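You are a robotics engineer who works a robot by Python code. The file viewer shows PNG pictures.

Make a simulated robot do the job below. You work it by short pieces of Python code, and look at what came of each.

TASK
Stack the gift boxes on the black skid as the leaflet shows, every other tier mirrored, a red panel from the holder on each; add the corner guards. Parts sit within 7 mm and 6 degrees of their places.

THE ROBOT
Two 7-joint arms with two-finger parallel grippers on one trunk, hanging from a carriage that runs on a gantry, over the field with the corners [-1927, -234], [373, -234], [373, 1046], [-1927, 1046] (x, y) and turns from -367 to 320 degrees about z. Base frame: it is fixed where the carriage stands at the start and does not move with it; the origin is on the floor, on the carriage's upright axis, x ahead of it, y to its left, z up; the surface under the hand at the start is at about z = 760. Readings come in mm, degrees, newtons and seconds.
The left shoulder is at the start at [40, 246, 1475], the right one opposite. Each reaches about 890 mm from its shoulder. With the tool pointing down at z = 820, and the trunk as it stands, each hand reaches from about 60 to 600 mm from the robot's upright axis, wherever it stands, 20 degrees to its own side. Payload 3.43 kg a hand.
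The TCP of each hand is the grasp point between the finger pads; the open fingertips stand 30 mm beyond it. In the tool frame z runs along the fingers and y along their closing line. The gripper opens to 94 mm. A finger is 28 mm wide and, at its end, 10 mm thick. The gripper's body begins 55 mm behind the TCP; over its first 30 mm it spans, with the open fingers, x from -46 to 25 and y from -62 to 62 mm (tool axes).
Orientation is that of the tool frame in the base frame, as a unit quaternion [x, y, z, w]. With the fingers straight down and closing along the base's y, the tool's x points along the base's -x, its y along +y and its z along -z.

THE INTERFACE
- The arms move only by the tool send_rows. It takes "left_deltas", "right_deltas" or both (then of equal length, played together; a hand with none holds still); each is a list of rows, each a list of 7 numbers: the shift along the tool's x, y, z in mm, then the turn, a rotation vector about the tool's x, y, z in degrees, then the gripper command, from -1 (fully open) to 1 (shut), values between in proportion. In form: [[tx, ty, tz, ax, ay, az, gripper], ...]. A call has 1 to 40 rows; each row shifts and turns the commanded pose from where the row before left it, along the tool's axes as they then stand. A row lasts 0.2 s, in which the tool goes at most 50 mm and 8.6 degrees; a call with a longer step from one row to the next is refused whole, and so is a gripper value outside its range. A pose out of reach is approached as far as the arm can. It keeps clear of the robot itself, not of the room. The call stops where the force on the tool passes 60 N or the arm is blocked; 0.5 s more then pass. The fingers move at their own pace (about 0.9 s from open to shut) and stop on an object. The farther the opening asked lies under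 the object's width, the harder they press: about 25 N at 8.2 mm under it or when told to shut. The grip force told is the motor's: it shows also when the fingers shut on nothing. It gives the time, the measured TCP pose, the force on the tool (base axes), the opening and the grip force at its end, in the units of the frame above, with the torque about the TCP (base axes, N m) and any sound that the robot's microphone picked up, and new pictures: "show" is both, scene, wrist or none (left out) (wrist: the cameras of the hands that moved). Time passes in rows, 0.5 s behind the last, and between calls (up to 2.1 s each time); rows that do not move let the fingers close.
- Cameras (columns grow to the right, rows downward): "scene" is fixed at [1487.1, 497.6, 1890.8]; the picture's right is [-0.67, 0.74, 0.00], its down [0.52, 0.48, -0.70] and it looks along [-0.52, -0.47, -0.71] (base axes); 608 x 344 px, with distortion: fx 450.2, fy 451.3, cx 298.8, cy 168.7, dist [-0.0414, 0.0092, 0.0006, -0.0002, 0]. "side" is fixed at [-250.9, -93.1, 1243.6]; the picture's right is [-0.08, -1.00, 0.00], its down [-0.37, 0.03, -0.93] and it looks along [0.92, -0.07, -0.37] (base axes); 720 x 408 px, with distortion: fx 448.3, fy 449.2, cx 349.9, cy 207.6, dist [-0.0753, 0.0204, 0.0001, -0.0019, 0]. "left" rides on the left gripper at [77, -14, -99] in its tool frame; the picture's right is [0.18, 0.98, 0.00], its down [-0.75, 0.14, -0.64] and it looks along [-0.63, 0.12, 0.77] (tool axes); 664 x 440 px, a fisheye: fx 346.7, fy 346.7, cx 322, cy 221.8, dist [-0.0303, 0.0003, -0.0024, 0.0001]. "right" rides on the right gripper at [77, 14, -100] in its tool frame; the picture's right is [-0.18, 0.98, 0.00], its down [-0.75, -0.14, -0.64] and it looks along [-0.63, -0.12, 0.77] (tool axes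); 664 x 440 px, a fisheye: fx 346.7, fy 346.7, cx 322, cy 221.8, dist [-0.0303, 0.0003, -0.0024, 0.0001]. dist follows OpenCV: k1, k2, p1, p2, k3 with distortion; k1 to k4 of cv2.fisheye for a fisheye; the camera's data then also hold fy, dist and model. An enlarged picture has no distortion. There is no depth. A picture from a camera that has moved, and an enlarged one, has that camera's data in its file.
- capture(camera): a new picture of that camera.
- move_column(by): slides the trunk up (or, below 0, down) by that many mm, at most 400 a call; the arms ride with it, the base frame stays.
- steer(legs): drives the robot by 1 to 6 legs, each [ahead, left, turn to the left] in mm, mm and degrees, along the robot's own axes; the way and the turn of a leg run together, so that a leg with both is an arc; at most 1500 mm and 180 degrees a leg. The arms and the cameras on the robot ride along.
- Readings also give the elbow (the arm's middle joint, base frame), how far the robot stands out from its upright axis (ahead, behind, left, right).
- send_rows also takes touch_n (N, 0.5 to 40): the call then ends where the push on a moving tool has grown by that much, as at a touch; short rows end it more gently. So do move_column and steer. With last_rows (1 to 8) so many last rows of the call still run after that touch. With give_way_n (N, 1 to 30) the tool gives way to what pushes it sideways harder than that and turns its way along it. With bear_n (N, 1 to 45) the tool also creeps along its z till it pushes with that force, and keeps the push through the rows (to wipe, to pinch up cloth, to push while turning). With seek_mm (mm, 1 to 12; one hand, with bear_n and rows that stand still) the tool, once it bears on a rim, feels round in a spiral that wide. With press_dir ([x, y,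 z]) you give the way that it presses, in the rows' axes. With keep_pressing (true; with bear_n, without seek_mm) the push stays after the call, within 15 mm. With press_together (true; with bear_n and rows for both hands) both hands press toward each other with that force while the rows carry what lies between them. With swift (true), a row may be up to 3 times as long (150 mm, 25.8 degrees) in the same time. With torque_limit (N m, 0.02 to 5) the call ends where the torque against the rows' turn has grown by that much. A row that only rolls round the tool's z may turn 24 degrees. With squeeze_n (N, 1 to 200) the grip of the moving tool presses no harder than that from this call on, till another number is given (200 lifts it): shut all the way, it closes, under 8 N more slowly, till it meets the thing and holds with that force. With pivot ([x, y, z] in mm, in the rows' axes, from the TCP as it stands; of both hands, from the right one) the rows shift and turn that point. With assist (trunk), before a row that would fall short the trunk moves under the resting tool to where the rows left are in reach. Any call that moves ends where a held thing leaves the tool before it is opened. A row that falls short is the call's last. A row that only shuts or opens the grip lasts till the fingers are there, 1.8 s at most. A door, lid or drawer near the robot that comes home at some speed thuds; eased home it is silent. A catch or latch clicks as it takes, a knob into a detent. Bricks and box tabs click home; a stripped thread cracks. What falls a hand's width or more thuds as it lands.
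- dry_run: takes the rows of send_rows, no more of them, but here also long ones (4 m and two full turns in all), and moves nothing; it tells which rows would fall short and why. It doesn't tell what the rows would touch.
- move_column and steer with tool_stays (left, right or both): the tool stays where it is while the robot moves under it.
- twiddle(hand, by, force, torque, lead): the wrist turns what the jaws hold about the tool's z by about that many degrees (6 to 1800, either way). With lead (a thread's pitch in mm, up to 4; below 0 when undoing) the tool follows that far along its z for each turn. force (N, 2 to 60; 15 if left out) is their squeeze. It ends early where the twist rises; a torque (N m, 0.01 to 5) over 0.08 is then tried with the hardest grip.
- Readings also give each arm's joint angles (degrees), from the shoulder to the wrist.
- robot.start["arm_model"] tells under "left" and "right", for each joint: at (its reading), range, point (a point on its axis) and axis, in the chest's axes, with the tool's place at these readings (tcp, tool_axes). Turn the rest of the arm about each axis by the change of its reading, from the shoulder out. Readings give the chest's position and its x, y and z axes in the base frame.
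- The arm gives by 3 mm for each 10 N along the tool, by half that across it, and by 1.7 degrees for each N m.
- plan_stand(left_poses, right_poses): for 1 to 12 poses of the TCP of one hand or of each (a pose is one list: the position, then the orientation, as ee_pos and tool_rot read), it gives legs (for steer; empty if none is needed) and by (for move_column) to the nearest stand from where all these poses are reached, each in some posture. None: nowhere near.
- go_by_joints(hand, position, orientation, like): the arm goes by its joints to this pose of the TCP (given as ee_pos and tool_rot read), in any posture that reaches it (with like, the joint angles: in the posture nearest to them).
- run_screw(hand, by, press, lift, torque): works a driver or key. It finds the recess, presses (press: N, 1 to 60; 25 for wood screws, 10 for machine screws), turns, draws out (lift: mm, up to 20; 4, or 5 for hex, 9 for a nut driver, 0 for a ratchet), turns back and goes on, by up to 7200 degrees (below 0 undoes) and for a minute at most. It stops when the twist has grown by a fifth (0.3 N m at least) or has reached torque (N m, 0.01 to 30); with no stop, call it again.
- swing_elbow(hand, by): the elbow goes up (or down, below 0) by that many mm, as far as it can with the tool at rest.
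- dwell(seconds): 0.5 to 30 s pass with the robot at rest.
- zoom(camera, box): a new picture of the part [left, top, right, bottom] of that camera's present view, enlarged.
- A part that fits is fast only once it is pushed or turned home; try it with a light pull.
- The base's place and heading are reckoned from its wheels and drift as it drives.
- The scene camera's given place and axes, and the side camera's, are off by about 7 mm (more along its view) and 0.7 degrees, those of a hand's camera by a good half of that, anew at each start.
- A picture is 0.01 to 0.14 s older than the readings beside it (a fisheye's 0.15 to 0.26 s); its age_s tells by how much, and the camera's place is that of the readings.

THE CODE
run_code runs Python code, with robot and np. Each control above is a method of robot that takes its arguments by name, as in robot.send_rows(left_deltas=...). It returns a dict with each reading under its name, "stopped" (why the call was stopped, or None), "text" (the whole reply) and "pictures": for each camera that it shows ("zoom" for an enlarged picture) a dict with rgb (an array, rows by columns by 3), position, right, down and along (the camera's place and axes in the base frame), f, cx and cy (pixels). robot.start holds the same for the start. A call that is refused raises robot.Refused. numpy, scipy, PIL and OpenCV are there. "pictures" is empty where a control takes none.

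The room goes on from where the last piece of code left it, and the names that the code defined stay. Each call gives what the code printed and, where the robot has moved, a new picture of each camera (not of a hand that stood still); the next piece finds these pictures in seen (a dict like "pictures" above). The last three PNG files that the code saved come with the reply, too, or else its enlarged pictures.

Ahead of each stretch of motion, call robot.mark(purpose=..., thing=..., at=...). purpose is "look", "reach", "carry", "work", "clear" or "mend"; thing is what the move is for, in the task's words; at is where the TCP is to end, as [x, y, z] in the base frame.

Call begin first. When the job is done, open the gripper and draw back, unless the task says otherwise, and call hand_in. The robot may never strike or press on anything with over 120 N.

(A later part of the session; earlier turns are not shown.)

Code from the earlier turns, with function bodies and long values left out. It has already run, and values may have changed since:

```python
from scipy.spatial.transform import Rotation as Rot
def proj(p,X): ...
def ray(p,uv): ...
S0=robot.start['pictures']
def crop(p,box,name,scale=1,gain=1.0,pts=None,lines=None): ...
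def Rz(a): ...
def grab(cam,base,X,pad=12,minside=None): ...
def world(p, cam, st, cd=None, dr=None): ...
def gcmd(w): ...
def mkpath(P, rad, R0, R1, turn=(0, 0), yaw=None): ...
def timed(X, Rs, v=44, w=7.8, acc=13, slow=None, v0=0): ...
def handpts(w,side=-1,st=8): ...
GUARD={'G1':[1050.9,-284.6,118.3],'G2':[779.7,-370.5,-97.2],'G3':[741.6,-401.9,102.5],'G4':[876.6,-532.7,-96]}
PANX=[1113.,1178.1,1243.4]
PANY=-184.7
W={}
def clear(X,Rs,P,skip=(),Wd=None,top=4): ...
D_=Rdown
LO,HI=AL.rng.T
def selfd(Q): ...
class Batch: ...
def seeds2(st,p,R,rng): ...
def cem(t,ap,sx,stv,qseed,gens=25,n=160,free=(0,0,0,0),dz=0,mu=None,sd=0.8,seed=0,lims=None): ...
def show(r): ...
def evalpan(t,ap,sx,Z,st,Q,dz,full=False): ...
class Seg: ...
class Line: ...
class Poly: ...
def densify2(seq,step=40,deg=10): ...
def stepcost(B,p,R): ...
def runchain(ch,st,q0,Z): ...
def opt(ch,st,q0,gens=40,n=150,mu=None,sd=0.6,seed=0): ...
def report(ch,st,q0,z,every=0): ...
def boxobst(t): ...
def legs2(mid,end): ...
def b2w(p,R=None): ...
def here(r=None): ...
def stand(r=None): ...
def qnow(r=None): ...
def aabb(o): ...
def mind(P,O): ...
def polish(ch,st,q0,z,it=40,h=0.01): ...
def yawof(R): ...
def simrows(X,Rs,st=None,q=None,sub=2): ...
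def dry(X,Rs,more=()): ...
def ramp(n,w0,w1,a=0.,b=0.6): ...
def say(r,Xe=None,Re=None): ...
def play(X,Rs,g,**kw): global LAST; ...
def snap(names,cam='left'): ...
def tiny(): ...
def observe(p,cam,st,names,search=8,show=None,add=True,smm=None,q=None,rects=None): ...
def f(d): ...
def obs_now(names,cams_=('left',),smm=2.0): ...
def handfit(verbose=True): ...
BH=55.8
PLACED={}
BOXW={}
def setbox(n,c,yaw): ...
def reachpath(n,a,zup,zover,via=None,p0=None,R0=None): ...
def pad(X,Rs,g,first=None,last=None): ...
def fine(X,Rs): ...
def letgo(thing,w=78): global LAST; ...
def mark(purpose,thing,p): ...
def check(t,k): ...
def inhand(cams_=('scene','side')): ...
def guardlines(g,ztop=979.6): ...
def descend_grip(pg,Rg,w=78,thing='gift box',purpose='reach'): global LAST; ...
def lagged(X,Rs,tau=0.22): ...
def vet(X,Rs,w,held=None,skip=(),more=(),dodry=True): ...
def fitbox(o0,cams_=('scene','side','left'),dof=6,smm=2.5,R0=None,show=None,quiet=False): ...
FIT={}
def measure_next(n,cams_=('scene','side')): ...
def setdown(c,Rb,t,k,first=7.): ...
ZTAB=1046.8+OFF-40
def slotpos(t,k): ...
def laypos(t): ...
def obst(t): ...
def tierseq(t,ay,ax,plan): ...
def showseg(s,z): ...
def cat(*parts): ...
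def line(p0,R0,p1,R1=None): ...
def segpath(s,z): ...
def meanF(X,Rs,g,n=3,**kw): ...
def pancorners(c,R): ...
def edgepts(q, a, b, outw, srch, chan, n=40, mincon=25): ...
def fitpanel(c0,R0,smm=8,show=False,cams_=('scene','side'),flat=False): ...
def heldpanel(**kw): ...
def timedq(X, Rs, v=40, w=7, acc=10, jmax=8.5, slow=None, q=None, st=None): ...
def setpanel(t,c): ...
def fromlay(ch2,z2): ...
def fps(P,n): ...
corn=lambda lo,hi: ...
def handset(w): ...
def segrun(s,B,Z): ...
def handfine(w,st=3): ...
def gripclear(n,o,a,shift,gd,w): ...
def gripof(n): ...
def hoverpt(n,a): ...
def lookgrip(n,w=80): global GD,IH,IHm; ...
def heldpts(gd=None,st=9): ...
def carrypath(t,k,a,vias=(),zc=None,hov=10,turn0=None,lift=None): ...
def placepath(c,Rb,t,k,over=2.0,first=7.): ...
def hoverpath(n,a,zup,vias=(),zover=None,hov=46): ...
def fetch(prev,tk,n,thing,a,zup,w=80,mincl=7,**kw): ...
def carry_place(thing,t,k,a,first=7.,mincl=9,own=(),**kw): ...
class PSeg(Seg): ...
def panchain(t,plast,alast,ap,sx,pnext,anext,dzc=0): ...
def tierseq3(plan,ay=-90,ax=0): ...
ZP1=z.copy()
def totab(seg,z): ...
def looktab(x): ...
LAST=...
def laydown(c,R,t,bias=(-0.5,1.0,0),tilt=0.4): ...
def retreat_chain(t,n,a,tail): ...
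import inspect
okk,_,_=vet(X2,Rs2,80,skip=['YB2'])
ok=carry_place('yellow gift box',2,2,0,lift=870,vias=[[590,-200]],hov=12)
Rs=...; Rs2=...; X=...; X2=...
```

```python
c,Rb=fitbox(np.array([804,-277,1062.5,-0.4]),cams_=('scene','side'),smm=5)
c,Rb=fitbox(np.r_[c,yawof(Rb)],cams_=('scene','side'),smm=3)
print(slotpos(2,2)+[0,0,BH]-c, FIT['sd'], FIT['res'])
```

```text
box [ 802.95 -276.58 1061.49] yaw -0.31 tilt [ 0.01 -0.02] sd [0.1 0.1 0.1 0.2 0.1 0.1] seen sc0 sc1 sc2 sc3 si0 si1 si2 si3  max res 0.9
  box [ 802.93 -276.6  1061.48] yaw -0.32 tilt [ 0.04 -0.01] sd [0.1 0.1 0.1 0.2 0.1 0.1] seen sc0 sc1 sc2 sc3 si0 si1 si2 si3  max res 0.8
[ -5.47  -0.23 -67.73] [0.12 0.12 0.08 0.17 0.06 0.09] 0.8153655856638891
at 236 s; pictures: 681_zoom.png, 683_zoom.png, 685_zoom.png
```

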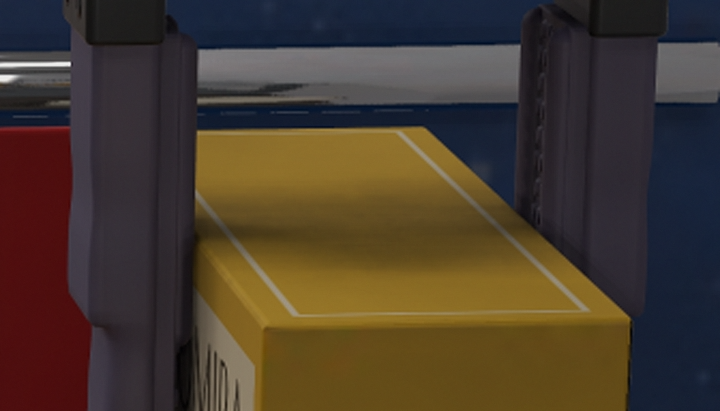

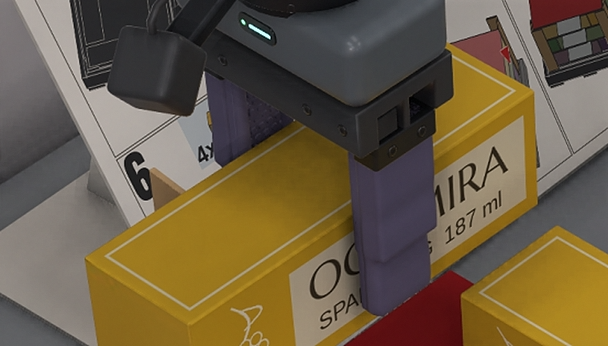

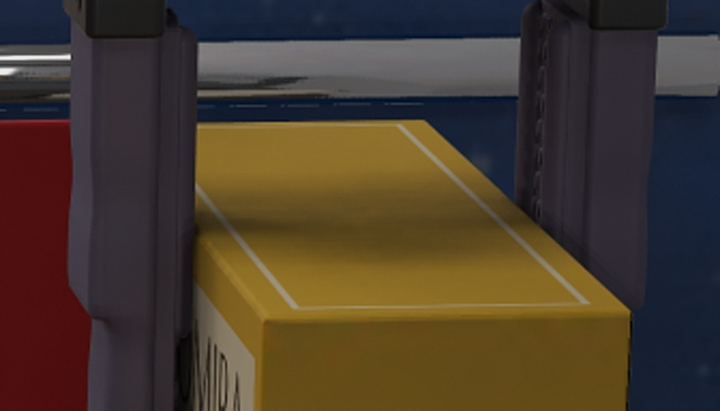

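```python
r=setdown(c,Rb,2,2,first=9)
print(measure_next('YA2'))
for kw in [dict(zup=1058,vias=[[620,-280]],zover=890), dict(zup=1058,vias=[[580,-280]],zover=890)]:
    X,Rs=hoverpath('YA2',-88.4,**kw); print(kw)
    X2=np.vstack([X,X[-1]-[0,0,30],X[-1]-[0,0,60]]); Rs2=list(Rs)+[Rs[-1]]*2; vet(X2,Rs2,80,skip=['YA2'])
tiny()
```

```text
t 239.7 stop stopped in row 17 (left hand): the force on the tool changed by as much as was asked; the commanded pose now lies on the row's line, as far along as the tool got p [ 792.  -280.7  983.1] yaw 0.33 F [-0.3, 0.9, -2.7] T [-0.02, -0.02, -0.04] w 60.1 gf 24.8 q [44, 69, -90, 100, -48, -22, 20] chest z 1543.5 | off [-0.75 -0.13  1.52] rot [-0.08 -0.01  0.25] left joints allow a turn about the tool's z of: [200.0, -160.0] stops so far: 1, the hardest at 68 N stopped in row 17 (left hand): the force on the tool changed by as much as was asked; the commanded pose now lies on the row's line, as far along as the tool got
placed 2 2 [-0.82 -1.3  55.9   0.19]
  box [ 360.76 -297.71  813.65] yaw 90.07 tilt [-0.01  0.  ] sd [0.1 0.1 0.1 0.  0.  0.1] seen sc0 sc1 sc2 sc3 si0 si1 si2 si3  max res 1.6
[ 360.76 -297.71  813.65   90.07]
{'zup': 1058, 'vias': [[620, -280]], 'zover': 890}
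22 rows end [37, -10, -113, 34, -41, -20, -47] err 0.0 cam 150 mar J2:13 J2min -10 jstep 14 links YA2:118
 hand [('T22', 9.9, '0.00'), ('table', 10.2, '0.99'), ('T21', 14.3, 'lag0.15'), ('P1', 15.0, '0.00')]
  every row is in reach
{'zup': 1058, 'vias': [[580, -280]], 'zover': 890}
21 rows end [38, -10, -113, 34, -41, -20, -47] err 0.0 cam 150 mar J5:11 J2min -10 jstep 14 links YA2:118
 hand [('T22', 9.9, '0.00'), ('table', 10.2, '0.99'), ('T21', 14.1, 'lag0.14'), ('P1', 15.0, '0.00')]
  every row is in reach
at 240 s; pictures: scene, left, side
```

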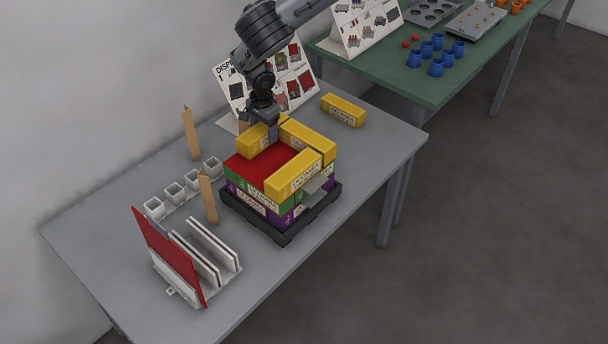

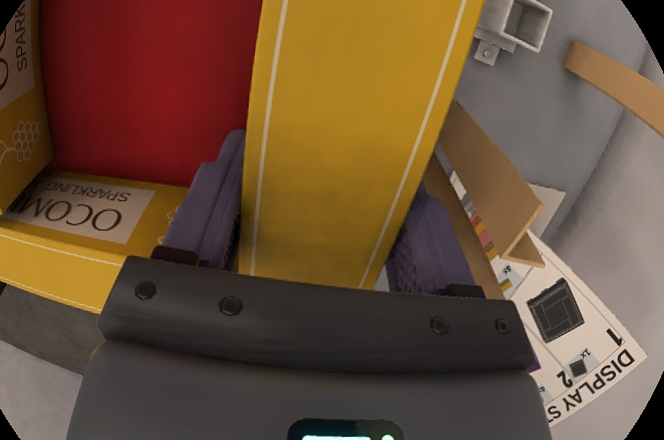

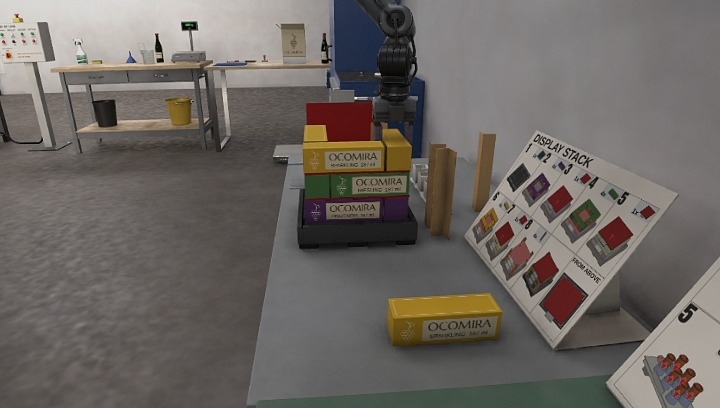

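```python
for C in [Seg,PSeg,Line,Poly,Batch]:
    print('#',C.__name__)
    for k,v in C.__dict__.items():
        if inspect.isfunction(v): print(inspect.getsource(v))
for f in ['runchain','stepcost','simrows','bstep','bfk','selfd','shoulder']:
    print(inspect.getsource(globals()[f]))
print(LO,HI,stand())
```

```text
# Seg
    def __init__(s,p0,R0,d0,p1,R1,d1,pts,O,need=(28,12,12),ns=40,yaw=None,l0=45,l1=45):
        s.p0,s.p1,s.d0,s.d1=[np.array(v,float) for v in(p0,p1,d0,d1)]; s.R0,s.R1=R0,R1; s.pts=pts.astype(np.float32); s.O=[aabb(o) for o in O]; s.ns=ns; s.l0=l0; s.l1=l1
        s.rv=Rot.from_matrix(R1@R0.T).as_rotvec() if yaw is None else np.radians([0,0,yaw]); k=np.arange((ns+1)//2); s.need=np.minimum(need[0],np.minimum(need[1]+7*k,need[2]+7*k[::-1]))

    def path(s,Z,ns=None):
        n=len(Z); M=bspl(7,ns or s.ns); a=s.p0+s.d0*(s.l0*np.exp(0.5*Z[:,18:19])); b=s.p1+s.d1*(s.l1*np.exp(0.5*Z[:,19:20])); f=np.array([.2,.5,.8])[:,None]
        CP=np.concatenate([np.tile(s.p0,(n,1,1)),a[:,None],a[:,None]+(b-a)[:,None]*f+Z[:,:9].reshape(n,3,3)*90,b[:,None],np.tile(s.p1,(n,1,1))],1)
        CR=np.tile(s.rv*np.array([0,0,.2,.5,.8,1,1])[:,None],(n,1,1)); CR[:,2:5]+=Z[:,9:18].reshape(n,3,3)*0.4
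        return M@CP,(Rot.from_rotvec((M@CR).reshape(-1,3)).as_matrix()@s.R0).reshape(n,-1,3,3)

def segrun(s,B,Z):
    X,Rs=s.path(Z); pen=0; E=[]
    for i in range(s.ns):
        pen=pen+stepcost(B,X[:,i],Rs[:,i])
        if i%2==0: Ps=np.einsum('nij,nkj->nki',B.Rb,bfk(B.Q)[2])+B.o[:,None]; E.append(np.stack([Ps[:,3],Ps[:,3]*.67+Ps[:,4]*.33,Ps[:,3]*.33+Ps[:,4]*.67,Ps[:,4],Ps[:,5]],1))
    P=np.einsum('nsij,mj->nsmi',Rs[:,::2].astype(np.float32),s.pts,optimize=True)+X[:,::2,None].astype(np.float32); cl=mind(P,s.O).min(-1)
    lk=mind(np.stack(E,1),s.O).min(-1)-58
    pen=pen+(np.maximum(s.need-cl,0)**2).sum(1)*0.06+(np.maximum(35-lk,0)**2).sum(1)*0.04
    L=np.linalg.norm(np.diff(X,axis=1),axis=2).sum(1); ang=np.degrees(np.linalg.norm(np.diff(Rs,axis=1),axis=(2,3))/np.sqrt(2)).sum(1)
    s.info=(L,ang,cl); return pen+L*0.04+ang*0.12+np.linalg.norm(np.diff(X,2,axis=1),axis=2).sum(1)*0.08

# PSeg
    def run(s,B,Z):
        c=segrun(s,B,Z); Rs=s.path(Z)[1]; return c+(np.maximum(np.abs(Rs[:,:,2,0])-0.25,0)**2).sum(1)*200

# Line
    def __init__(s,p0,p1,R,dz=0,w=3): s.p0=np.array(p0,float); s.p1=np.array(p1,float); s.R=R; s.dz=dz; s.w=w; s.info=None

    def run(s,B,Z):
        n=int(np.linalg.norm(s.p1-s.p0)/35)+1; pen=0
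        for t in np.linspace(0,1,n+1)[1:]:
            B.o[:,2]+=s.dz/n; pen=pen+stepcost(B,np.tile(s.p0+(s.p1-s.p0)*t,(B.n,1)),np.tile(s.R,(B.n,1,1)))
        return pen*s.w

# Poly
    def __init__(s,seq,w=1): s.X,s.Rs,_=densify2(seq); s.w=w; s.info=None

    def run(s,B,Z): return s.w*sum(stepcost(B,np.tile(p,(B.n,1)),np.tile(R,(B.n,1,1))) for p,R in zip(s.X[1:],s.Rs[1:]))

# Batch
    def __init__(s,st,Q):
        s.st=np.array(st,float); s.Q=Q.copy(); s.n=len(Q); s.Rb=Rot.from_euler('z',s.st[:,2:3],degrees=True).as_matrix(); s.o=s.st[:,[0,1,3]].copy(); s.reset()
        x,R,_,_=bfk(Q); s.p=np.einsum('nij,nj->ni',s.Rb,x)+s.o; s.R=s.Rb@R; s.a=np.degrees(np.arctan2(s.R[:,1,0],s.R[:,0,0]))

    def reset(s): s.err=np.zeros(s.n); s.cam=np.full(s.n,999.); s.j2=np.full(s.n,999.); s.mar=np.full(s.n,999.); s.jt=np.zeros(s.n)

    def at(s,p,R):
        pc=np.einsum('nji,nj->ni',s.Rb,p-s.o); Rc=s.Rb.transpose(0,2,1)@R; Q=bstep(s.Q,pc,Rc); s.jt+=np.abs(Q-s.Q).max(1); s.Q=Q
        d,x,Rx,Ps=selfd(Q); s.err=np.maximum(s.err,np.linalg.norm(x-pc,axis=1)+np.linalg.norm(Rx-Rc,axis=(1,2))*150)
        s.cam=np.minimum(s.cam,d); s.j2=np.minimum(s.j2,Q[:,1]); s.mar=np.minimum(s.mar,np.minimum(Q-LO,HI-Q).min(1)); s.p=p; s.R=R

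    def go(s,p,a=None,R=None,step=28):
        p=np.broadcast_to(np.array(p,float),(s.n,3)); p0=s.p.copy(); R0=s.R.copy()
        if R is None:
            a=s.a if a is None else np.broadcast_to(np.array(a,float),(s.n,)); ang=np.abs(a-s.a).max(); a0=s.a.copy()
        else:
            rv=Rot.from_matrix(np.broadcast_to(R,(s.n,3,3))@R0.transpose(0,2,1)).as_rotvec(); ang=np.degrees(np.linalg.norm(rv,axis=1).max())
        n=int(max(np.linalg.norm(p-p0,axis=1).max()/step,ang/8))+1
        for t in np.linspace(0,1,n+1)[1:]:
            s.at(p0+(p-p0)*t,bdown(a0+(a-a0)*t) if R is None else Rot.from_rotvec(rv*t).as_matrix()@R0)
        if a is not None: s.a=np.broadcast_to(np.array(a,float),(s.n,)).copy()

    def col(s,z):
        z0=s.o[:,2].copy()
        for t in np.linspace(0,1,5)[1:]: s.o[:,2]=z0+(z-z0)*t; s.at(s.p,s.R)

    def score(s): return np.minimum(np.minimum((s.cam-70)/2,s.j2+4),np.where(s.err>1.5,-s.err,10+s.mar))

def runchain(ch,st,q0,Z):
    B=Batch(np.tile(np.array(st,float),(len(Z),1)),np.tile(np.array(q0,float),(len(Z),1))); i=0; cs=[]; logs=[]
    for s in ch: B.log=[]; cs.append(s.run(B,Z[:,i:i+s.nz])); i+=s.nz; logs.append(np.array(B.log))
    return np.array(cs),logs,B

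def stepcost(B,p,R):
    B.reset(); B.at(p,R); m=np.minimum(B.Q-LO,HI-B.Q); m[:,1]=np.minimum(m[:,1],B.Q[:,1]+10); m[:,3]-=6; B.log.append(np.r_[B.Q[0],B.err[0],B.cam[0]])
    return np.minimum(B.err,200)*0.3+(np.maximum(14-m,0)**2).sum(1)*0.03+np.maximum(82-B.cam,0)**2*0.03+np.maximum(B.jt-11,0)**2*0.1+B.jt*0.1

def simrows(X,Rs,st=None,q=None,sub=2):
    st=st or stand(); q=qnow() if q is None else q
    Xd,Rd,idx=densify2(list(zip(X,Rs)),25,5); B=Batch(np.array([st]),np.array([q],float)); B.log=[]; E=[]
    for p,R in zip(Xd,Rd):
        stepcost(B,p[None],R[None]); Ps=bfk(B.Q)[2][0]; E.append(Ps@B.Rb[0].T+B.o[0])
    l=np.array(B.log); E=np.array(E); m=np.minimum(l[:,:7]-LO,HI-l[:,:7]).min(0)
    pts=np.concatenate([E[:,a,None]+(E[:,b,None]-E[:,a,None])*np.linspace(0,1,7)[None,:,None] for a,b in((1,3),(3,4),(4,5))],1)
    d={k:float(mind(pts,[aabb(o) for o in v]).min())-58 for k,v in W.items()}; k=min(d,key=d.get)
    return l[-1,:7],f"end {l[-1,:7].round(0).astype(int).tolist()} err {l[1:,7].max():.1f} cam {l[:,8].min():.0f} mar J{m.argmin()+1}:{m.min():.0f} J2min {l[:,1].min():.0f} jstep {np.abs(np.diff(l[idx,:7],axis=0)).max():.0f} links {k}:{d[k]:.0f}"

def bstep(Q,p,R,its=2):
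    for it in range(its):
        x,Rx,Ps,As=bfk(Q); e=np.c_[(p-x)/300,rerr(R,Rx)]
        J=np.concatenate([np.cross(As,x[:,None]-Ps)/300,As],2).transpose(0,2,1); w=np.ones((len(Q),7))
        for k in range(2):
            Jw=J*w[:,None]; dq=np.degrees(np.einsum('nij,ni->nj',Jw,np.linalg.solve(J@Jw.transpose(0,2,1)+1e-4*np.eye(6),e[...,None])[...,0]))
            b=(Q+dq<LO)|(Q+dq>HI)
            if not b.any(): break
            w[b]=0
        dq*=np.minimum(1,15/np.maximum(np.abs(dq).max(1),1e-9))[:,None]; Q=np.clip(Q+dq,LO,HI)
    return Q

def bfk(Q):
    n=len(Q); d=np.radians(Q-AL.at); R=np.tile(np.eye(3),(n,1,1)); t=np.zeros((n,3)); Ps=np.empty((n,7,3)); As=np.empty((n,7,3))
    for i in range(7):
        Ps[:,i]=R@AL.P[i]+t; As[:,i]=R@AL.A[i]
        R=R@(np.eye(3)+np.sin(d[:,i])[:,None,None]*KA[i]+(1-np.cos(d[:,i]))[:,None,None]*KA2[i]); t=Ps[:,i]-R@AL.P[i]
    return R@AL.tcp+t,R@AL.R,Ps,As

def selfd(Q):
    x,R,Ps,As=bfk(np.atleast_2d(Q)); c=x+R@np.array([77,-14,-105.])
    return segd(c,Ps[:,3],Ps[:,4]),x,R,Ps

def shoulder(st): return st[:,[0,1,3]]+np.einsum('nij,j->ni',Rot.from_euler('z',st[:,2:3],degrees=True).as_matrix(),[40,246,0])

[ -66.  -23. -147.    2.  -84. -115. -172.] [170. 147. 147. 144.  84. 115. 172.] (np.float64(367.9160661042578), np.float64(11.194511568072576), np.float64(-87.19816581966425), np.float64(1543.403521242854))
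at 240 s; pictures: none, as the robot has not moved
```

```python
def chainYA2(dz,hz=46,via=[[590,-230]],lift=860):
    X,Rs=hoverpath('YA2',-88.4,zup=1058,vias=[[620,-280]],zover=max(890,813.7+hz+30),hov=hz)
    q,s=simrows(X,Rs); print(' to hover',s)
    st=list(stand()); 
    st2=st.copy(); st2[3]+=dz
    p=X[-1]+[0,0,dz]; R=Rs[-1]
    Xl=np.array([p,[p[0],p[1],802]]); q,s=simrows(Xl,np.array([R,R]),st=tuple(st2),q=q); print(' down',s)
    sp=slotpos(2,3); pe=np.r_[sp[:2],1050]
    P=[Xl[-1],[p[0],p[1],lift]]+[np.r_[v,1060][:3] for v in via]+[[pe[0],pe[1],1060],pe,[pe[0],pe[1],982]]
    Xc,Rc=mkpath(P,[(20,40),(70,70),(50,10),(1,1)],R,D_(-90)); Xc,Rc=timed(Xc,Rc)
    q,s=simrows(Xc,Rc,st=tuple(st2),q=q); print(' carry',s); return q
for dz in [0,-40,-70,-100]:
    print(dz); chainYA2(dz,hz=46-dz)
print(ZP1.round(2))
```

```text
0
 to hover end [44, -1, -109, 58, -49, -29, -37] err 0.0 cam 150 mar J5:14 J2min -1 jstep 8 links T22:121
 down end [38, -9, -113, 36, -41, -21, -46] err 0.0 cam 161 mar J2:14 J2min -9 jstep 22 links YA2:120
 carry end [57, 81, -114, 93, -33, -8, -83] err 0.0 cam 150 mar J2:14 J2min -9 jstep 12 links YA2:120
-40
 to hover end [47, 3, -106, 68, -56, -32, -31] err 0.0 cam 150 mar J5:13 J2min 3 jstep 8 links T22:121
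 down end [43, -3, -110, 52, -47, -27, -40] err 0.0 cam 157 mar J2:20 J2min -3 jstep 16 links YA2:120
 carry end [57, 87, -108, 100, -40, -9, -84] err 0.0 cam 150 mar J5:10 J2min -3 jstep 11 links YA2:120
-70
 to hover end [50, 4, -104, 74, -61, -34, -27] err 0.0 cam 151 mar J5:12 J2min 4 jstep 7 links T22:121
 down end [45, 0, -108, 61, -51, -30, -35] err 0.0 cam 155 mar J5:23 J2min 0 jstep 13 links YA2:120
 carry end [58, 91, -104, 104, -45, -9, -84] err 0.0 cam 151 mar J5:4 J2min 0 jstep 11 links YA2:120
-100
 to hover end [52, 6, -102, 80, -66, -35, -22] err 0.0 cam 151 mar J5:10 J2min 6 jstep 7 links T22:121
 down end [48, 3, -106, 68, -56, -33, -31] err 0.0 cam 154 mar J5:18 J2min 3 jstep 11 links YA2:120
 carry end [62, 94, -103, 107, -50, -9, -83] err 0.0 cam 152 mar J5:0 J2min 3 jstep 12 links YA2:120
[ 0.33  0.05 -0.16 -0.04  0.21  0.12  0.49  0.4   0.38 -0.67  0.25  0.41 -0.66  0.25  0.37 -0.6   0.2   0.22  0.21 -0.91  0.28  1.54  1.6  -0.24  0.5   0.57
 -1.93  0.16 -0.24  0.16 -0.24 -0.57  1.26  1.25 -1.54  2.75  1.08 -2.84 -0.11  0.12 -0.23  0.57  0.54 -0.39  0.76  0.58 -0.2   0.25  0.16 -0.38  0.05 -1.2
 -1.96  0.78 -1.75  1.08  1.85 -1.84  0.77 -0.91]
at 240 s; pictures: none, as the robot has not moved
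```

```python
import time
print(LAST['right_ee_pos'] if 'right_ee_pos' in LAST else list(LAST.keys()))
print(b2w(np.array(LAST['right_ee_pos'])))
st0=np.array(stand()); print([ (k,[np.round(o[0]).tolist() for o in v],[np.round(o[2]*2).tolist() for o in v]) for k,v in W.items() if k in('green','leaf','leaf2','holder','pan2','cups','wall')])
rng=np.random.default_rng(0)
for zt in [1400,1420,1440,1460]:
    st=st0.copy(); st[3]=zt
    for a in (-90,90):
        Q,ok=seeds2(np.tile(st,(600,1)),[PANX[2],PANY,ZTAB],D_(a),rng); Q=Q[ok]
        if len(Q):
            m=np.minimum(Q-LO,HI-Q).min(1); cam=selfd(Q)[0]
            out=Q[:,2]<0
            for nm,sel in(('out',out),('down',~out)):
                if sel.any(): i=np.where(sel)[0][np.argmax(m[sel])]; print(zt,a,nm,sel.sum(),Q[i].round(0),m[i].round(0),cam[i].round(0))
        else: print(zt,a,'none')
```

```text
[-29.5, -432.6, 1146.2]
[ -27.18 -436.52 1146.1 ]
[('wall', [[500.0, -760.0, 1200.0]], [[3000.0, 100.0, 2000.0]]), ('green', [[-400.0, -345.0, 824.0]], [[1120.0, 660.0, 32.0]]), ('cups', [[1030.0, -440.0, 787.0]], [[330.0, 70.0, 56.0]]), ('leaf', [[507.0, -535.0, 892.0]], [[419.0, 301.0, 8.0]]), ('leaf2', [[-75.0, -513.0, 972.0]], [[424.0, 304.0, 8.0]]), ('holder', [[1113.0, -185.0, 802.0], [1178.0, -185.0, 802.0], [1243.0, -185.0, 802.0]], [[24.0, 200.0, 85.0], [24.0, 200.0, 85.0], [24.0, 200.0, 85.0]]), ('pan2', [[1243.0, -185.0, 887.0], [1243.0, -185.0, 1027.0]], [[4.0, 239.0, 239.0], [5.0, 80.0, 40.0]])]
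1400 -90 out 158 [  75.   70. -137.   14.  -59.   56. -130.] 10.0 148.0
1400 -90 down 217 [ 38.  55.  47.  27.  52. -90.  58.] 25.0 122.0
1400 90 out 189 [  75.   70. -137.   13.  -59.   56.   50.] 10.0 178.0
1400 90 down 198 [ 23.  61.  64.  27. -52. -90. -28.] 25.0 88.0
1420 -90 out 40 [  71.   69. -135.   14.  -54.   56. -126.] 12.0 150.0
1420 -90 down 133 [ 35.  53.  50.  28.  46. -89.  64.] 26.0 128.0
1420 90 out 50 [  71.   69. -135.   14.  -54.   56.   55.] 12.0 177.0
1420 90 down 139 [  35.   53.   50.   28.   45.  -89. -116.] 26.0 152.0
1440 -90 out 35 [  67.   69. -134.   15.  -48.   56. -120.] 13.0 153.0
1440 -90 down 147 [ 32.  52.  54.  30.  37. -87.  71.] 28.0 135.0
1440 90 out 54 [  67.   69. -134.   15.  -48.   56.   60.] 13.0 174.0
1440 90 down 126 [ 20.  56.  64.  30. -37. -88. -42.] 27.0 98.0
1460 -90 out 69 [  63.   69. -133.   16.  -41.   57. -114.] 14.0 156.0
1460 -90 down 124 [ 20.  53.  64.  31. -26. -86. 128.] 29.0 172.0
1460 90 out 51 [  63.   69. -134.   17.  -40.   57.   67.] 13.0 170.0
1460 90 down 129 [ 20.  53.  64.  31. -25. -86. -53.] 29.0 106.0
at 240 s; pictures: none, as the robot has not moved
```

```python
np.set_printoptions(linewidth=200,suppress=True)
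for zt in [1400,1440,1480,1510]:
    st=st0.copy(); st[3]=zt
    Q,ok=seeds2(np.tile(st,(1500,1)),[PANX[2],PANY,ZTAB],D_(-90),rng); Q=Q[ok]; print(zt,len(Q))
    if not len(Q): continue
    key=np.round(Q[:,[0,2,3,5]]/[20,25,12,40]); _,i=np.unique(key,axis=0,return_index=True); Qs=Q[i]; Qs=Qs[np.argsort(Qs[:,2])]
    Qs=Qs[Qs[:,3]>20]
    print(np.c_[Qs,np.minimum(Qs-LO,HI-Qs).min(1),selfd(Qs)[0]].round(0)[::2])
```

```text
1400 904
[[  88.   74. -147.   24.  -55.   51. -125.    0.  154.]
 [ -61.  107.  -11.   42.  -28.   53.  -98.    5.  167.]
 [  35.   54.   47.   30.   50.  -92.   61.   23.  123.]
 [  26.   51.   53.   41.   31.  -97.   79.   18.  133.]
 [  24.   63.   61.   22.  -56.  -86.  156.   16.  179.]
 [  22.   51.   67.   43.  -25.  -98.  126.   17.  163.]
 [ 111.   68.  144.   42.   29.   53.  -51.    3.  187.]
 [ 116.   68.  145.   45.   18.   53.  -60.    2.  184.]]
1440 437
[[  78.   73. -144.   25.  -43.   53. -114.    3.  159.]
 [  30.   51.   54.   31.   35.  -88.   74.   27.  137.]
 [  21.   60.   60.   23.  -44.  -83.  146.   21.  179.]
 [  20.   53.   65.   34.  -29.  -90.  131.   25.  170.]]
1480 504
[[  63.   70. -139.   21.  -28.   56. -101.    8.  163.]
 [  21.   54.   62.   27.  -19.  -83.  123.   25.  172.]]
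1510 562
[]
at 240 s; pictures: none, as the robot has not moved
```

```python
import os; print(os.cpu_count())
def gpose(g,mode,ztop=979.6,along=23.,pinch=13.):
    # TCP pose that pinches a guard (outer corner x,y, first leg angle) in the given way
    a=g[2]; R=Rz(a); loc=[along,1.5,0] if mode in 'AD' else [1.5,along,0]
    return np.array([g[0],g[1],ztop-pinch+30])+R@loc, (a+{'A':180,'B':-90,'C':90,'D':0}[mode]+180)%360-180
print(GUARD)
G1=GUARD['G1'] if isinstance(GUARD,dict) else GUARD[0]
pG1,aG1=gpose(G1,'A'); print(pG1,aG1)
q3={}
for dz in (-70,-100): q3[dz]=chainYA2(dz,hz=46-dz)
pl3=np.r_[slotpos(2,3)[:2],1030]
t0=time.time(); RES3={}
for dz,ap,sx,dzc in [(-70,-90,1,70),(-100,-90,1,100)]:
    st=st0.copy(); st[3]+=dz
    ch=panchain(2,pl3,-90,ap,sx,pG1+[0,0,38],aG1,dzc=dzc)
    z=opt(ch,st,q3[dz],gens=25,n=120,mu=ZP1,sd=0.4); print(dz,ap,sx,dzc,round(time.time()-t0)); report(ch,st,q3[dz],z); RES3[dz,ap,sx,dzc]=z
```

```text
2
{'G1': [1050.9, -284.6, 118.3], 'G2': [779.7, -370.5, -97.2], 'G3': [741.6, -401.9, 102.5], 'G4': [876.6, -532.7, -96]}
[1038.68 -265.06  996.6 ] -61.69999999999999
 to hover end [50, 4, -104, 74, -61, -34, -27] err 0.0 cam 151 mar J5:12 J2min 4 jstep 7 links T22:121
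 down end [45, 0, -108, 61, -51, -30, -35] err 0.0 cam 155 mar J5:23 J2min 0 jstep 13 links YA2:120
 carry end [58, 91, -104, 104, -45, -9, -84] err 0.0 cam 151 mar J5:4 J2min 0 jstep 11 links YA2:120
 to hover end [52, 6, -102, 80, -66, -35, -22] err 0.0 cam 151 mar J5:10 J2min 6 jstep 7 links T22:121
 down end [48, 3, -106, 68, -56, -33, -31] err 0.0 cam 154 mar J5:18 J2min 3 jstep 11 links YA2:120
 carry end [62, 94, -103, 107, -50, -9, -83] err 0.0 cam 152 mar J5:0 J2min 3 jstep 12 links YA2:120
-70 -90 1 70 24
Seg 52 end [68, 69, -134, 15, -50, 56, -122] err 4.1 cam 151.0 mar J4:13 J2min 69.0 L 368 ang 36 cl 26
Line 12 end [59, 68, -133, 15, -35, 58, -108] err 0.1 cam 155.0 mar J4:13 J2min 68.0 
Line 13 end [64, 69, -133, 16, -43, 57, -115] err 0.0 cam 155.0 mar J4:14 J2min 69.0 
PSeg 99 end [-51, 9, 38, 68, -58, 67, -110] err 0.2 cam 96.0 mar J1:9 J2min 9.0 L 744 ang 179 cl 30
Line 3 end [-47, 14, 31, 58, -56, 73, -113] err 0.1 cam 144.0 mar J1:19 J2min 14.0 
Line 2 end [-49, 17, 26, 54, -55, 80, -114] err 0.0 cam 137.0 mar J1:17 J2min 17.0 
Seg 64 end [3, 74, -27, 68, -62, -7, -84] err 0.8 cam 119.0 mar J1:10 J2min 17.0 L 483 ang 161 cl 29
-100 -90 1 100 49
Seg 63 end [76, 70, -138, 15, -58, 55, -129] err 12.9 cam 149.0 mar J3:9 J2min 70.0 L 380 ang 49 cl 27
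Line 9 end [68, 70, -135, 18, -46, 55, -118] err 0.0 cam 152.0 mar J3:11 J2min 70.0 
Line 7 end [66, 70, -135, 18, -42, 56, -114] err 0.0 cam 155.0 mar J3:12 J2min 70.0 
PSeg 113 end [-50, 9, 40, 66, -63, 66, -113] err 0.4 cam 99.0 mar J5:2 J2min 9.0 L 691 ang 177 cl 35
Line 3 end [-46, 14, 32, 56, -60, 73, -116] err 0.1 cam 142.0 mar J1:20 J2min 14.0 
Line 2 end [-48, 17, 26, 52, -59, 81, -118] err 0.0 cam 134.0 mar J1:18 J2min 17.0 
Seg 61 end [5, 75, -30, 68, -61, -5, -83] err 0.4 cam 125.0 mar J1:12 J2min 17.0 L 438 ang 146 cl 23
at 240 s; pictures: none, as the robot has not moved
```

```python
X,Rs=hoverpath('YA2',-88.4,zup=1058,vias=[[600,-280]],zover=975,hov=131)
ok,cl,_=vet(X,Rs,80); print(X.round(0))
chainYA2(-85,hz=131,via=[[600,-230]],lift=850)
chainYA2(-85,hz=131,via=[[560,-230,1040],[680,-220]],lift=850)
print(LAST['text'][-900:])
```

```text
19 rows end [51, 5, -103, 77, -63, -34, -24] err 0.0 cam 151 mar J5:10 J2min 5 jstep 7 links T22:121
 hand [('T22', 9.9, '0.00'), ('T21', 14.3, 'lag0.17'), ('P1', 15.0, '0.00'), ('T12', 22.3, '0.00')]
  every row is in reach
[[ 792. -281.  983.]
 [ 792. -281.  990.]
 [ 792. -281. 1009.]
 [ 792. -281. 1032.]
 [ 786. -281. 1049.]
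 [ 762. -281. 1057.]
 [ 724. -280. 1058.]
 [ 685. -280. 1058.]
 [ 651. -280. 1058.]
 [ 619. -281. 1055.]
 [ 588. -282. 1050.]
 [ 559. -283. 1043.]
 [ 530. -285. 1034.]
 [ 500. -287. 1023.]
 [ 468. -290. 1012.]
 [ 433. -292. 1000.]
 [ 395. -295.  986.]
 [ 370. -297.  968.]
 [ 362. -298.  952.]
 [ 361. -298.  945.]]
 to hover end [51, 5, -103, 77, -63, -34, -24] err 0.0 cam 151 mar J5:11 J2min 5 jstep 7 links T22:121
 down end [46, 2, -107, 65, -54, -32, -33] err 0.0 cam 154 mar J5:21 J2min 2 jstep 12 links YA2:120
 carry end [59, 92, -103, 106, -47, -9, -84] err 0.0 cam 151 mar J5:3 J2min 2 jstep 11 links YA2:120
 to hover end [51, 5, -103, 77, -63, -34, -24] err 0.0 cam 151 mar J5:11 J2min 5 jstep 7 links T22:121
 down end [46, 2, -107, 65, -54, -32, -33] err 0.0 cam 154 mar J5:21 J2min 2 jstep 12 links YA2:120
Traceback (most recent call last):
  File "code114", line 4, in <module>
    chainYA2(-85,hz=131,via=[[560,-230,1040],[680,-220]],lift=850)
    ~~~~~~~~^^^^^^^^^^^^^^^^^^^^^^^^^^^^^^^^^^^^^^^^^^^^^^^^^^^^^^
  File "code110", line 10, in chainYA2
    Xc,Rc=mkpath(P,[(20,40),(70,70),(50,10),(1,1)],R,D_(-90)); Xc,Rc=timed(Xc,Rc)
          ~~~~~~^^^^^^^^^^^^^^^^^^^^^^^^^^^^^^^^^^^^^^^^^^^^^
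  File "code18", line 20, in mkpath
    X=rounded(P,rad); s=np.r_[0,np.cumsum(np.linalg.norm(np.diff(X,axis=0),axis=1))]
  File "code18", line 11, in rounded
    r=rad[i-1]; r0,r1=(r if np.ndim(r) else (r,r))
      ~~~^^^^^
IndexError: list index out of range
at 240 s; pictures: scene, side
```

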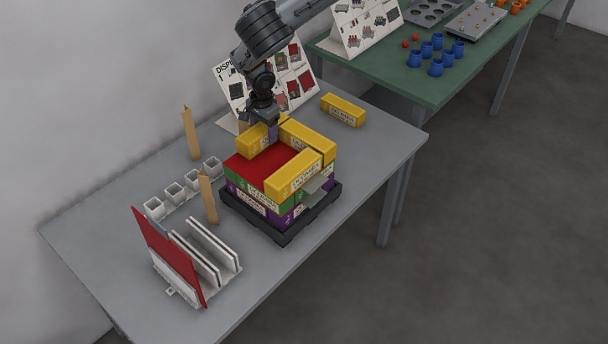

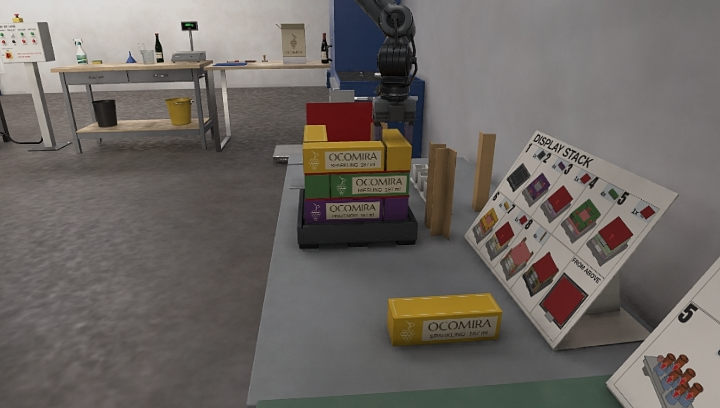

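```python
pr,Rr=b2w(np.array(LAST['right_ee_pos']),Rot.from_quat(LAST['right_tool_rot']).as_matrix())
cl_r=clear(np.array([pr,pr-[0,0,90]]),np.array([Rr,Rr]),handpts(94,side=1)); print('right hand',cl_r)
if cl_r[0][1][0]>40:
    kw=dict(zup=1058,vias=[[600,-280]],zover=975,hov=131)
    letgo('yellow gift box',80); X,Rs=hoverpath('YA2',-88.4,**kw); mark('reach','yellow gift box',hoverpt('YA2',-88.4)[0]-[0,0,58]); r=play(X,Rs,gcmd(80))
    if not r['stopped']:
        c2,R2=fitbox(BOXW['YA2'],cams_=('scene',),smm=4,dof=3)
        if np.linalg.norm(c2-BOXW['YA2'][:3])<3:
            LAST=robot.move_column(by=-85); say(LAST)
            ok=lookgrip('YA2',80); print(ok)
            if ok:
                del W['YA2']; check(2,2)
                for kw in [dict(lift=850,vias=[[600,-230]]),dict(lift=850,vias=[[620,-240]]),dict(lift=840,vias=[[640,-240]])]:
                    X,Rs=carrypath(2,3,-90,hov=12,**kw); print(kw); vet(X,Rs,60,heldpts())
tiny()
```

```text
right hand [('leaf2', (74.5, 1)), ('table', (1000000000.0, 0)), ('wall', (1000000000.0, 0)), ('green', (1000000000.0, 0))]
t 240.4 stop None p [ 791.9 -280.9  983.1] yaw 0.33 F [-0.1, -0.2, 0.3] T [0.02, 0.01, -0.02] w 80.6 gf 0.1 q [44, 69, -90, 100, -48, -22, 20] chest z 1543.5 left joints allow a turn about the tool's z of: [200.0, -160.0] stops so far: 1, the hardest at 68 N
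t 244.6 stop None p [ 359.7 -294.6  945.6] yaw -90.01 F [0.6, 0.1, 0.4] T [-0.01, -0.03, 0.03] w 80.6 gf 0.2 q [52, 5, -106, 78, -63, -33, -22] chest z 1543.8 | off [-1.01  3.11  0.96] rot [ 0.16 -0.16 -0.09] left joints allow a turn about the tool's z of: [180.0, -360.0] stops so far: 1, the hardest at 68 N
  box [ 360.84 -297.49  813.72] yaw 90.04 tilt [-0.  0.] sd [0.3 0.2 0.3 0.  0.  0.1] seen sc0 sc1 sc2 sc3  max res 0.8
t 246.2 stop None p [ 361.1 -294.6  861. ] yaw -90.01 F [0.3, 0.3, -0.2] T [0.0, -0.05, -0.01] w 80.6 gf 0.0 q [51, 5, -105, 78, -63, -34, -23] chest z 1458.4 stops so far: 1, the hardest at 68 N
  box [ 362.24 -298.97  813.63] yaw 89.96 tilt [-0. -0.] sd [0.2 0.6 0.3 0.  0.  0.2] seen le0 le1 le2  max res 0.3
  hand cam - earlier [ 1.5 -1.3 -0. ] box in hand [ 4.4 -1.1 47.4]
t 249.0 stop None p [ 361.3 -298.2  801.2] yaw -90.01 F [-0.1, 0.5, 0.7] T [-0.03, 0.0, -0.01] w 80.6 gf 0.2 q [47, 1, -109, 64, -53, -30, -32] chest z 1458.4 | off [-0.89  0.77 -0.44] rot [0.   0.   0.02] left joints allow a turn about the tool's z of: [170.0, -320.0] stops so far: 1, the hardest at 68 N
t 250.4 stop None p [ 361.2 -298.2  801.3] yaw -90.01 F [0.5, -0.3, -0.1] T [0.27, -0.03, -0.01] w 60.2 gf 25.0 q [47, 1, -109, 65, -53, -30, -33] chest z 1458.4 left joints allow a turn about the tool's z of: [170.0, -320.0] stops so far: 1, the hardest at 68 N
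True
placed 2 2 [-0.88 -1.34 55.88  0.22]
{'lift': 850, 'vias': [[600, -230]]}
21 rows end [66, 100, -98, 113, -59, -8, -82] err 0.0 cam 152 mar J5:4 J2min 1 jstep 10 links table:174
 hand [('table', 11.9, '0.00'), ('T21', 31.9, 'lag0.56'), ('T22', 33.1, 'lag0.56'), ('P1', 81.5, '0.99')]
 held [('T20', 12.4, '0.99'), ('T22', 12.6, '0.99'), ('T21', 19.1, 'lag0.58'), ('G3', 62.9, 'lag0.60'), ('P1', 67.7, '0.99'), ('G2', 67.8, 'lag0.65')]
  every row is in reach
{'lift': 850, 'vias': [[620, -240]]}
21 rows end [67, 100, -99, 113, -59, -8, -82] err 0.0 cam 152 mar J5:6 J2min 1 jstep 10 links table:174
 hand [('table', 11.9, '0.00'), ('T21', 29.6, 'lag0.56'), ('T22', 29.7, 'lag0.56'), ('P1', 81.5, '0.99')]
 held [('T20', 12.4, '0.99'), ('T22', 12.6, '0.99'), ('T21', 17.6, 'lag0.58'), ('G3', 55.9, 'lag0.60'), ('G2', 62.5, 'lag0.64'), ('P1', 67.7, '0.99')]
  every row is in reach
{'lift': 840, 'vias': [[640, -240]]}
21 rows end [68, 100, -100, 113, -59, -8, -82] err 0.0 cam 152 mar J5:8 J2min 1 jstep 10 links table:174
 hand [('table', 11.9, '0.00'), ('T22', 25.7, 'lag0.56'), ('T21', 25.8, 'lag0.57'), ('P1', 79.2, 'lag0.54')]
 held [('T20', 12.4, '0.99'), ('T22', 12.6, 'lag0.99'), ('T21', 14.9, 'lag0.58'), ('G3', 53.6, 'lag0.60'), ('G2', 61.1, 'lag0.65'), ('P1', 67.7, '0.99')]
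  every row is in reach
at 250 s; pictures: scene, right, left, side
```

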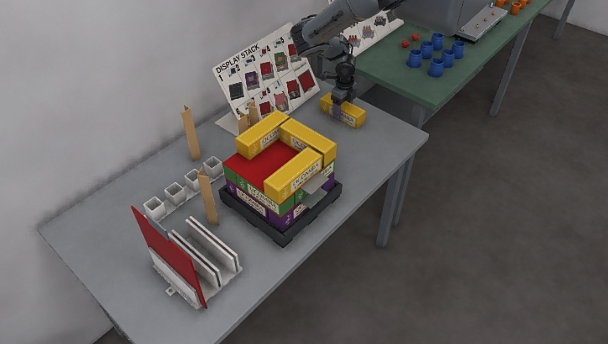

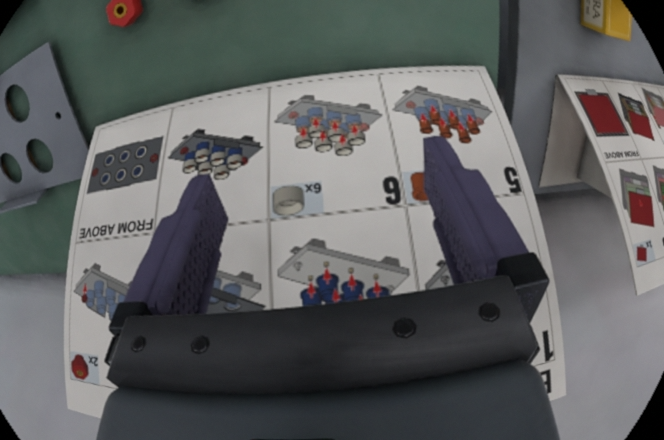

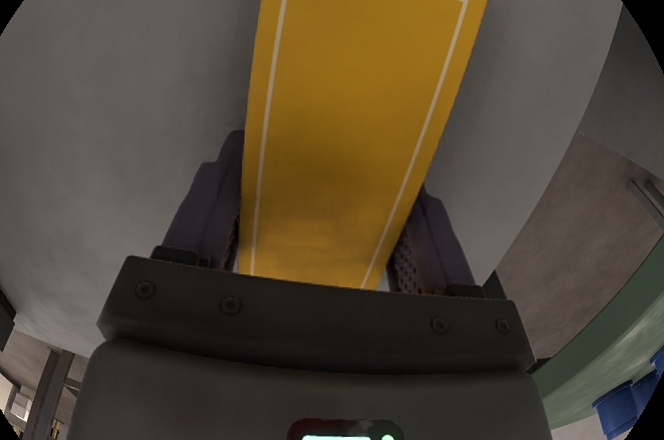

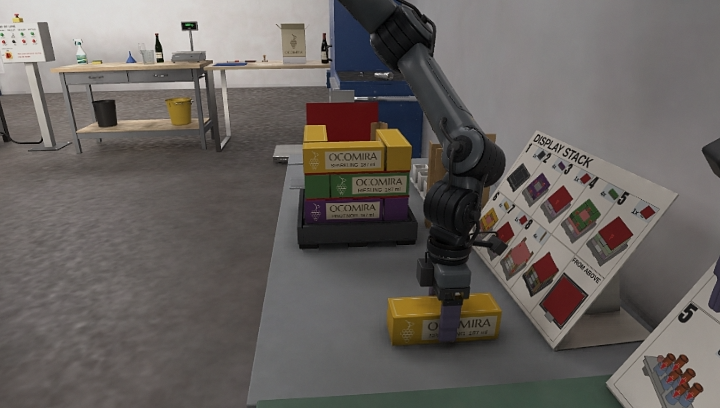

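```python
BIAS=np.array([0,0.,0])
ok=carry_place('yellow gift box',2,3,-90,lift=850,vias=[[600,-230]],hov=12,first=8); print(ok)
```

```text
21 rows end [66, 100, -98, 113, -59, -8, -82] err 0.0 cam 152 mar J5:4 J2min 1 jstep 10 links table:174
 hand [('table', 11.9, '0.00'), ('T21', 31.9, 'lag0.56'), ('T22', 33.1, 'lag0.56'), ('P1', 81.5, '0.99')]
 held [('T20', 12.4, '0.99'), ('T22', 12.6, '0.99'), ('T21', 19.1, 'lag0.58'), ('G3', 62.9, 'lag0.60'), ('P1', 67.7, '0.99'), ('G2', 67.8, 'lag0.65')]
  every row is in reach
t 254.9 stop None p [ 919.4 -218.  1050.1] yaw -90.17 F [0.0, 0.6, -3.6] T [-0.02, -0.01, 0.02] w 60.2 gf 25.4 q [78, 100, -108, 112, -62, -9, -83] chest z 1457.2 | off [ 1.23 -3.34  0.55] rot [ 0.    0.16 -0.17] left joints allow a turn about the tool's z of: [90.0, -250.0] stops so far: 1, the hardest at 68 N
  box [ 920.78 -216.47 1063.22] yaw -89.89 tilt [-0.1  0.1] sd [1.8 2.2 2.5 0.2 0.4 0.2] seen sc0 sc1 sc2 sc3  max res 0.3
  in hand [ -1.56  -1.37 -13.12] yaw 0.28
  to target [ -1.94   1.78 -69.47]
  unsure
False
at 255 s; pictures: scene, left, side, 720_zoom.png
```

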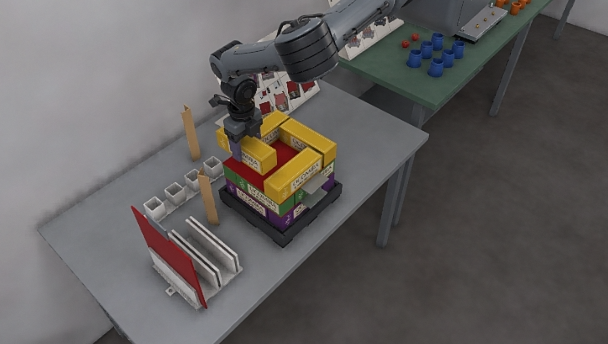

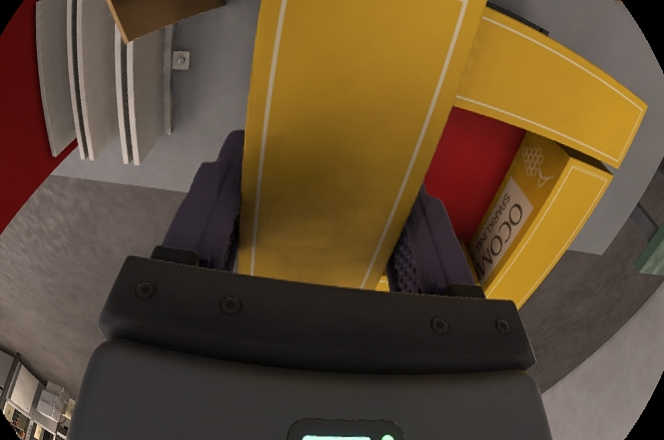

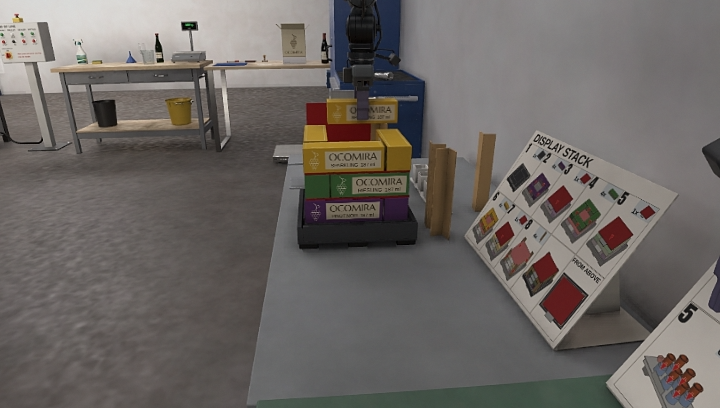

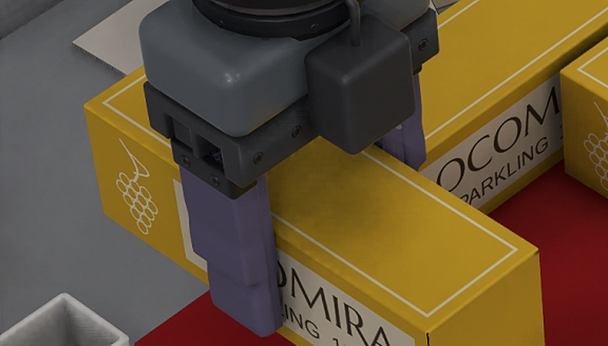

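```python
c0=np.array([920.78,-216.47,1063.22])
C=np.array([c0+[-27.8,sy*90,-dz] for sy in(1,-1) for dz in(0,55.8)])
p=grab('side',world(S0['side'],'side',0),C,pad=6); q=world(p,'side',0)
f_=q['rgb'].astype(np.float32); chan=f_[...,0]+f_[...,1]-2*f_[...,2]
uv=proj(q,C); ppm=q['f']/np.linalg.norm(c0-q['position'])
for i,j in((0,1),(2,3),(1,3),(0,2)):
    e=edgepts(q,uv[i],uv[j],(uv[i]+uv[j])/2-uv.mean(0),4*ppm,f_[...,1],mincon=18)
    if e:
        P=[]
        for u in e[0]:
            d=ray(q,u); d=np.ravel(d); P.append(q['position']+d*(C[0,0]-q['position'][0])/d[0])
        print(i,j,np.round(P,2).tolist(),e[1],'model',C[i],C[j])
crop(q,[0,0,q['rgb'].shape[1],q['rgb'].shape[0]],'z1.png',1.4,1.3,lines=[C[[0,1,3,2,0]]])
```

```text
0 1 [[892.98, -124.15, 1061.01], [892.98, -124.2, 1017.7]] 0.85 model [ 892.98 -126.47 1063.22] [ 892.98 -126.47 1007.42]
1 3 [[892.98, -133.59, 1007.88], [892.98, -235.08, 1007.85]] 0.625 model [ 892.98 -126.47 1007.42] [ 892.98 -306.47 1007.42]
at 255 s; pictures: z1.png
```

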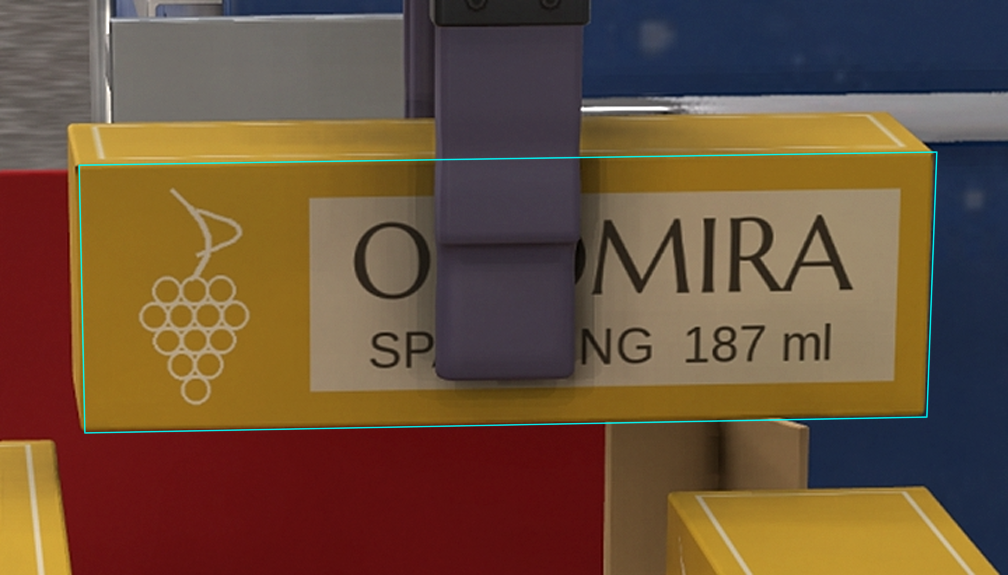

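```python
c=np.array([921.1,-215.95,1063.6]); Rb=Rz(-89.9)
BIAS=np.array([0,-0.6,0])
r=setdown(c,Rb,2,3,first=8)
for k in range(4): check(2,k)
tiny()
```

```text
t 258.8 stop stopped in row 17 (left hand): the force on the tool changed by as much as was asked; the commanded pose now lies on the row's line, as far along as the tool got p [ 915.  -216.5  980.9] yaw -90.17 F [-0.2, 0.2, -1.3] T [0.14, 0.0, 0.01] w 60.2 gf 24.8 q [71, 92, -114, 106, -48, -10, -84] chest z 1457.1 | off [-2.13  0.83  3.45] rot [-0.08 -0.08  0.1 ] left joints allow a turn about the tool's z of: [80.0, -250.0] stops so far: 1, the hardest at 68 N stopped in row 17 (left hand): the force on the tool changed by as much as was asked; the commanded pose now lies on the row's line, as far along as the tool got
  box [ 918.15 -214.55  994.61] yaw -89.92 tilt [0.01 0.01] sd [1.7 2.1 2.6 0.2 0.4 0.2] seen sc0 sc1 sc2 sc3  max res 0.2
placed 2 3 [-0.68  0.13 56.66  0.08]
placed 2 0 [-1.89  0.12 56.06 -0.08]
placed 2 1 [-0.49  0.75 55.98  0.01]
placed 2 2 [-0.99 -1.31 55.91  0.25]
  box [ 918.15 -214.55  994.61] yaw -89.92 tilt [0.01 0.02] sd [1.7 2.1 2.6 0.2 0.4 0.2] seen sc0 sc1 sc2 sc3  max res 0.2
placed 2 3 [-0.69  0.13 56.66  0.08]
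at 259 s; pictures: scene, left, side
```

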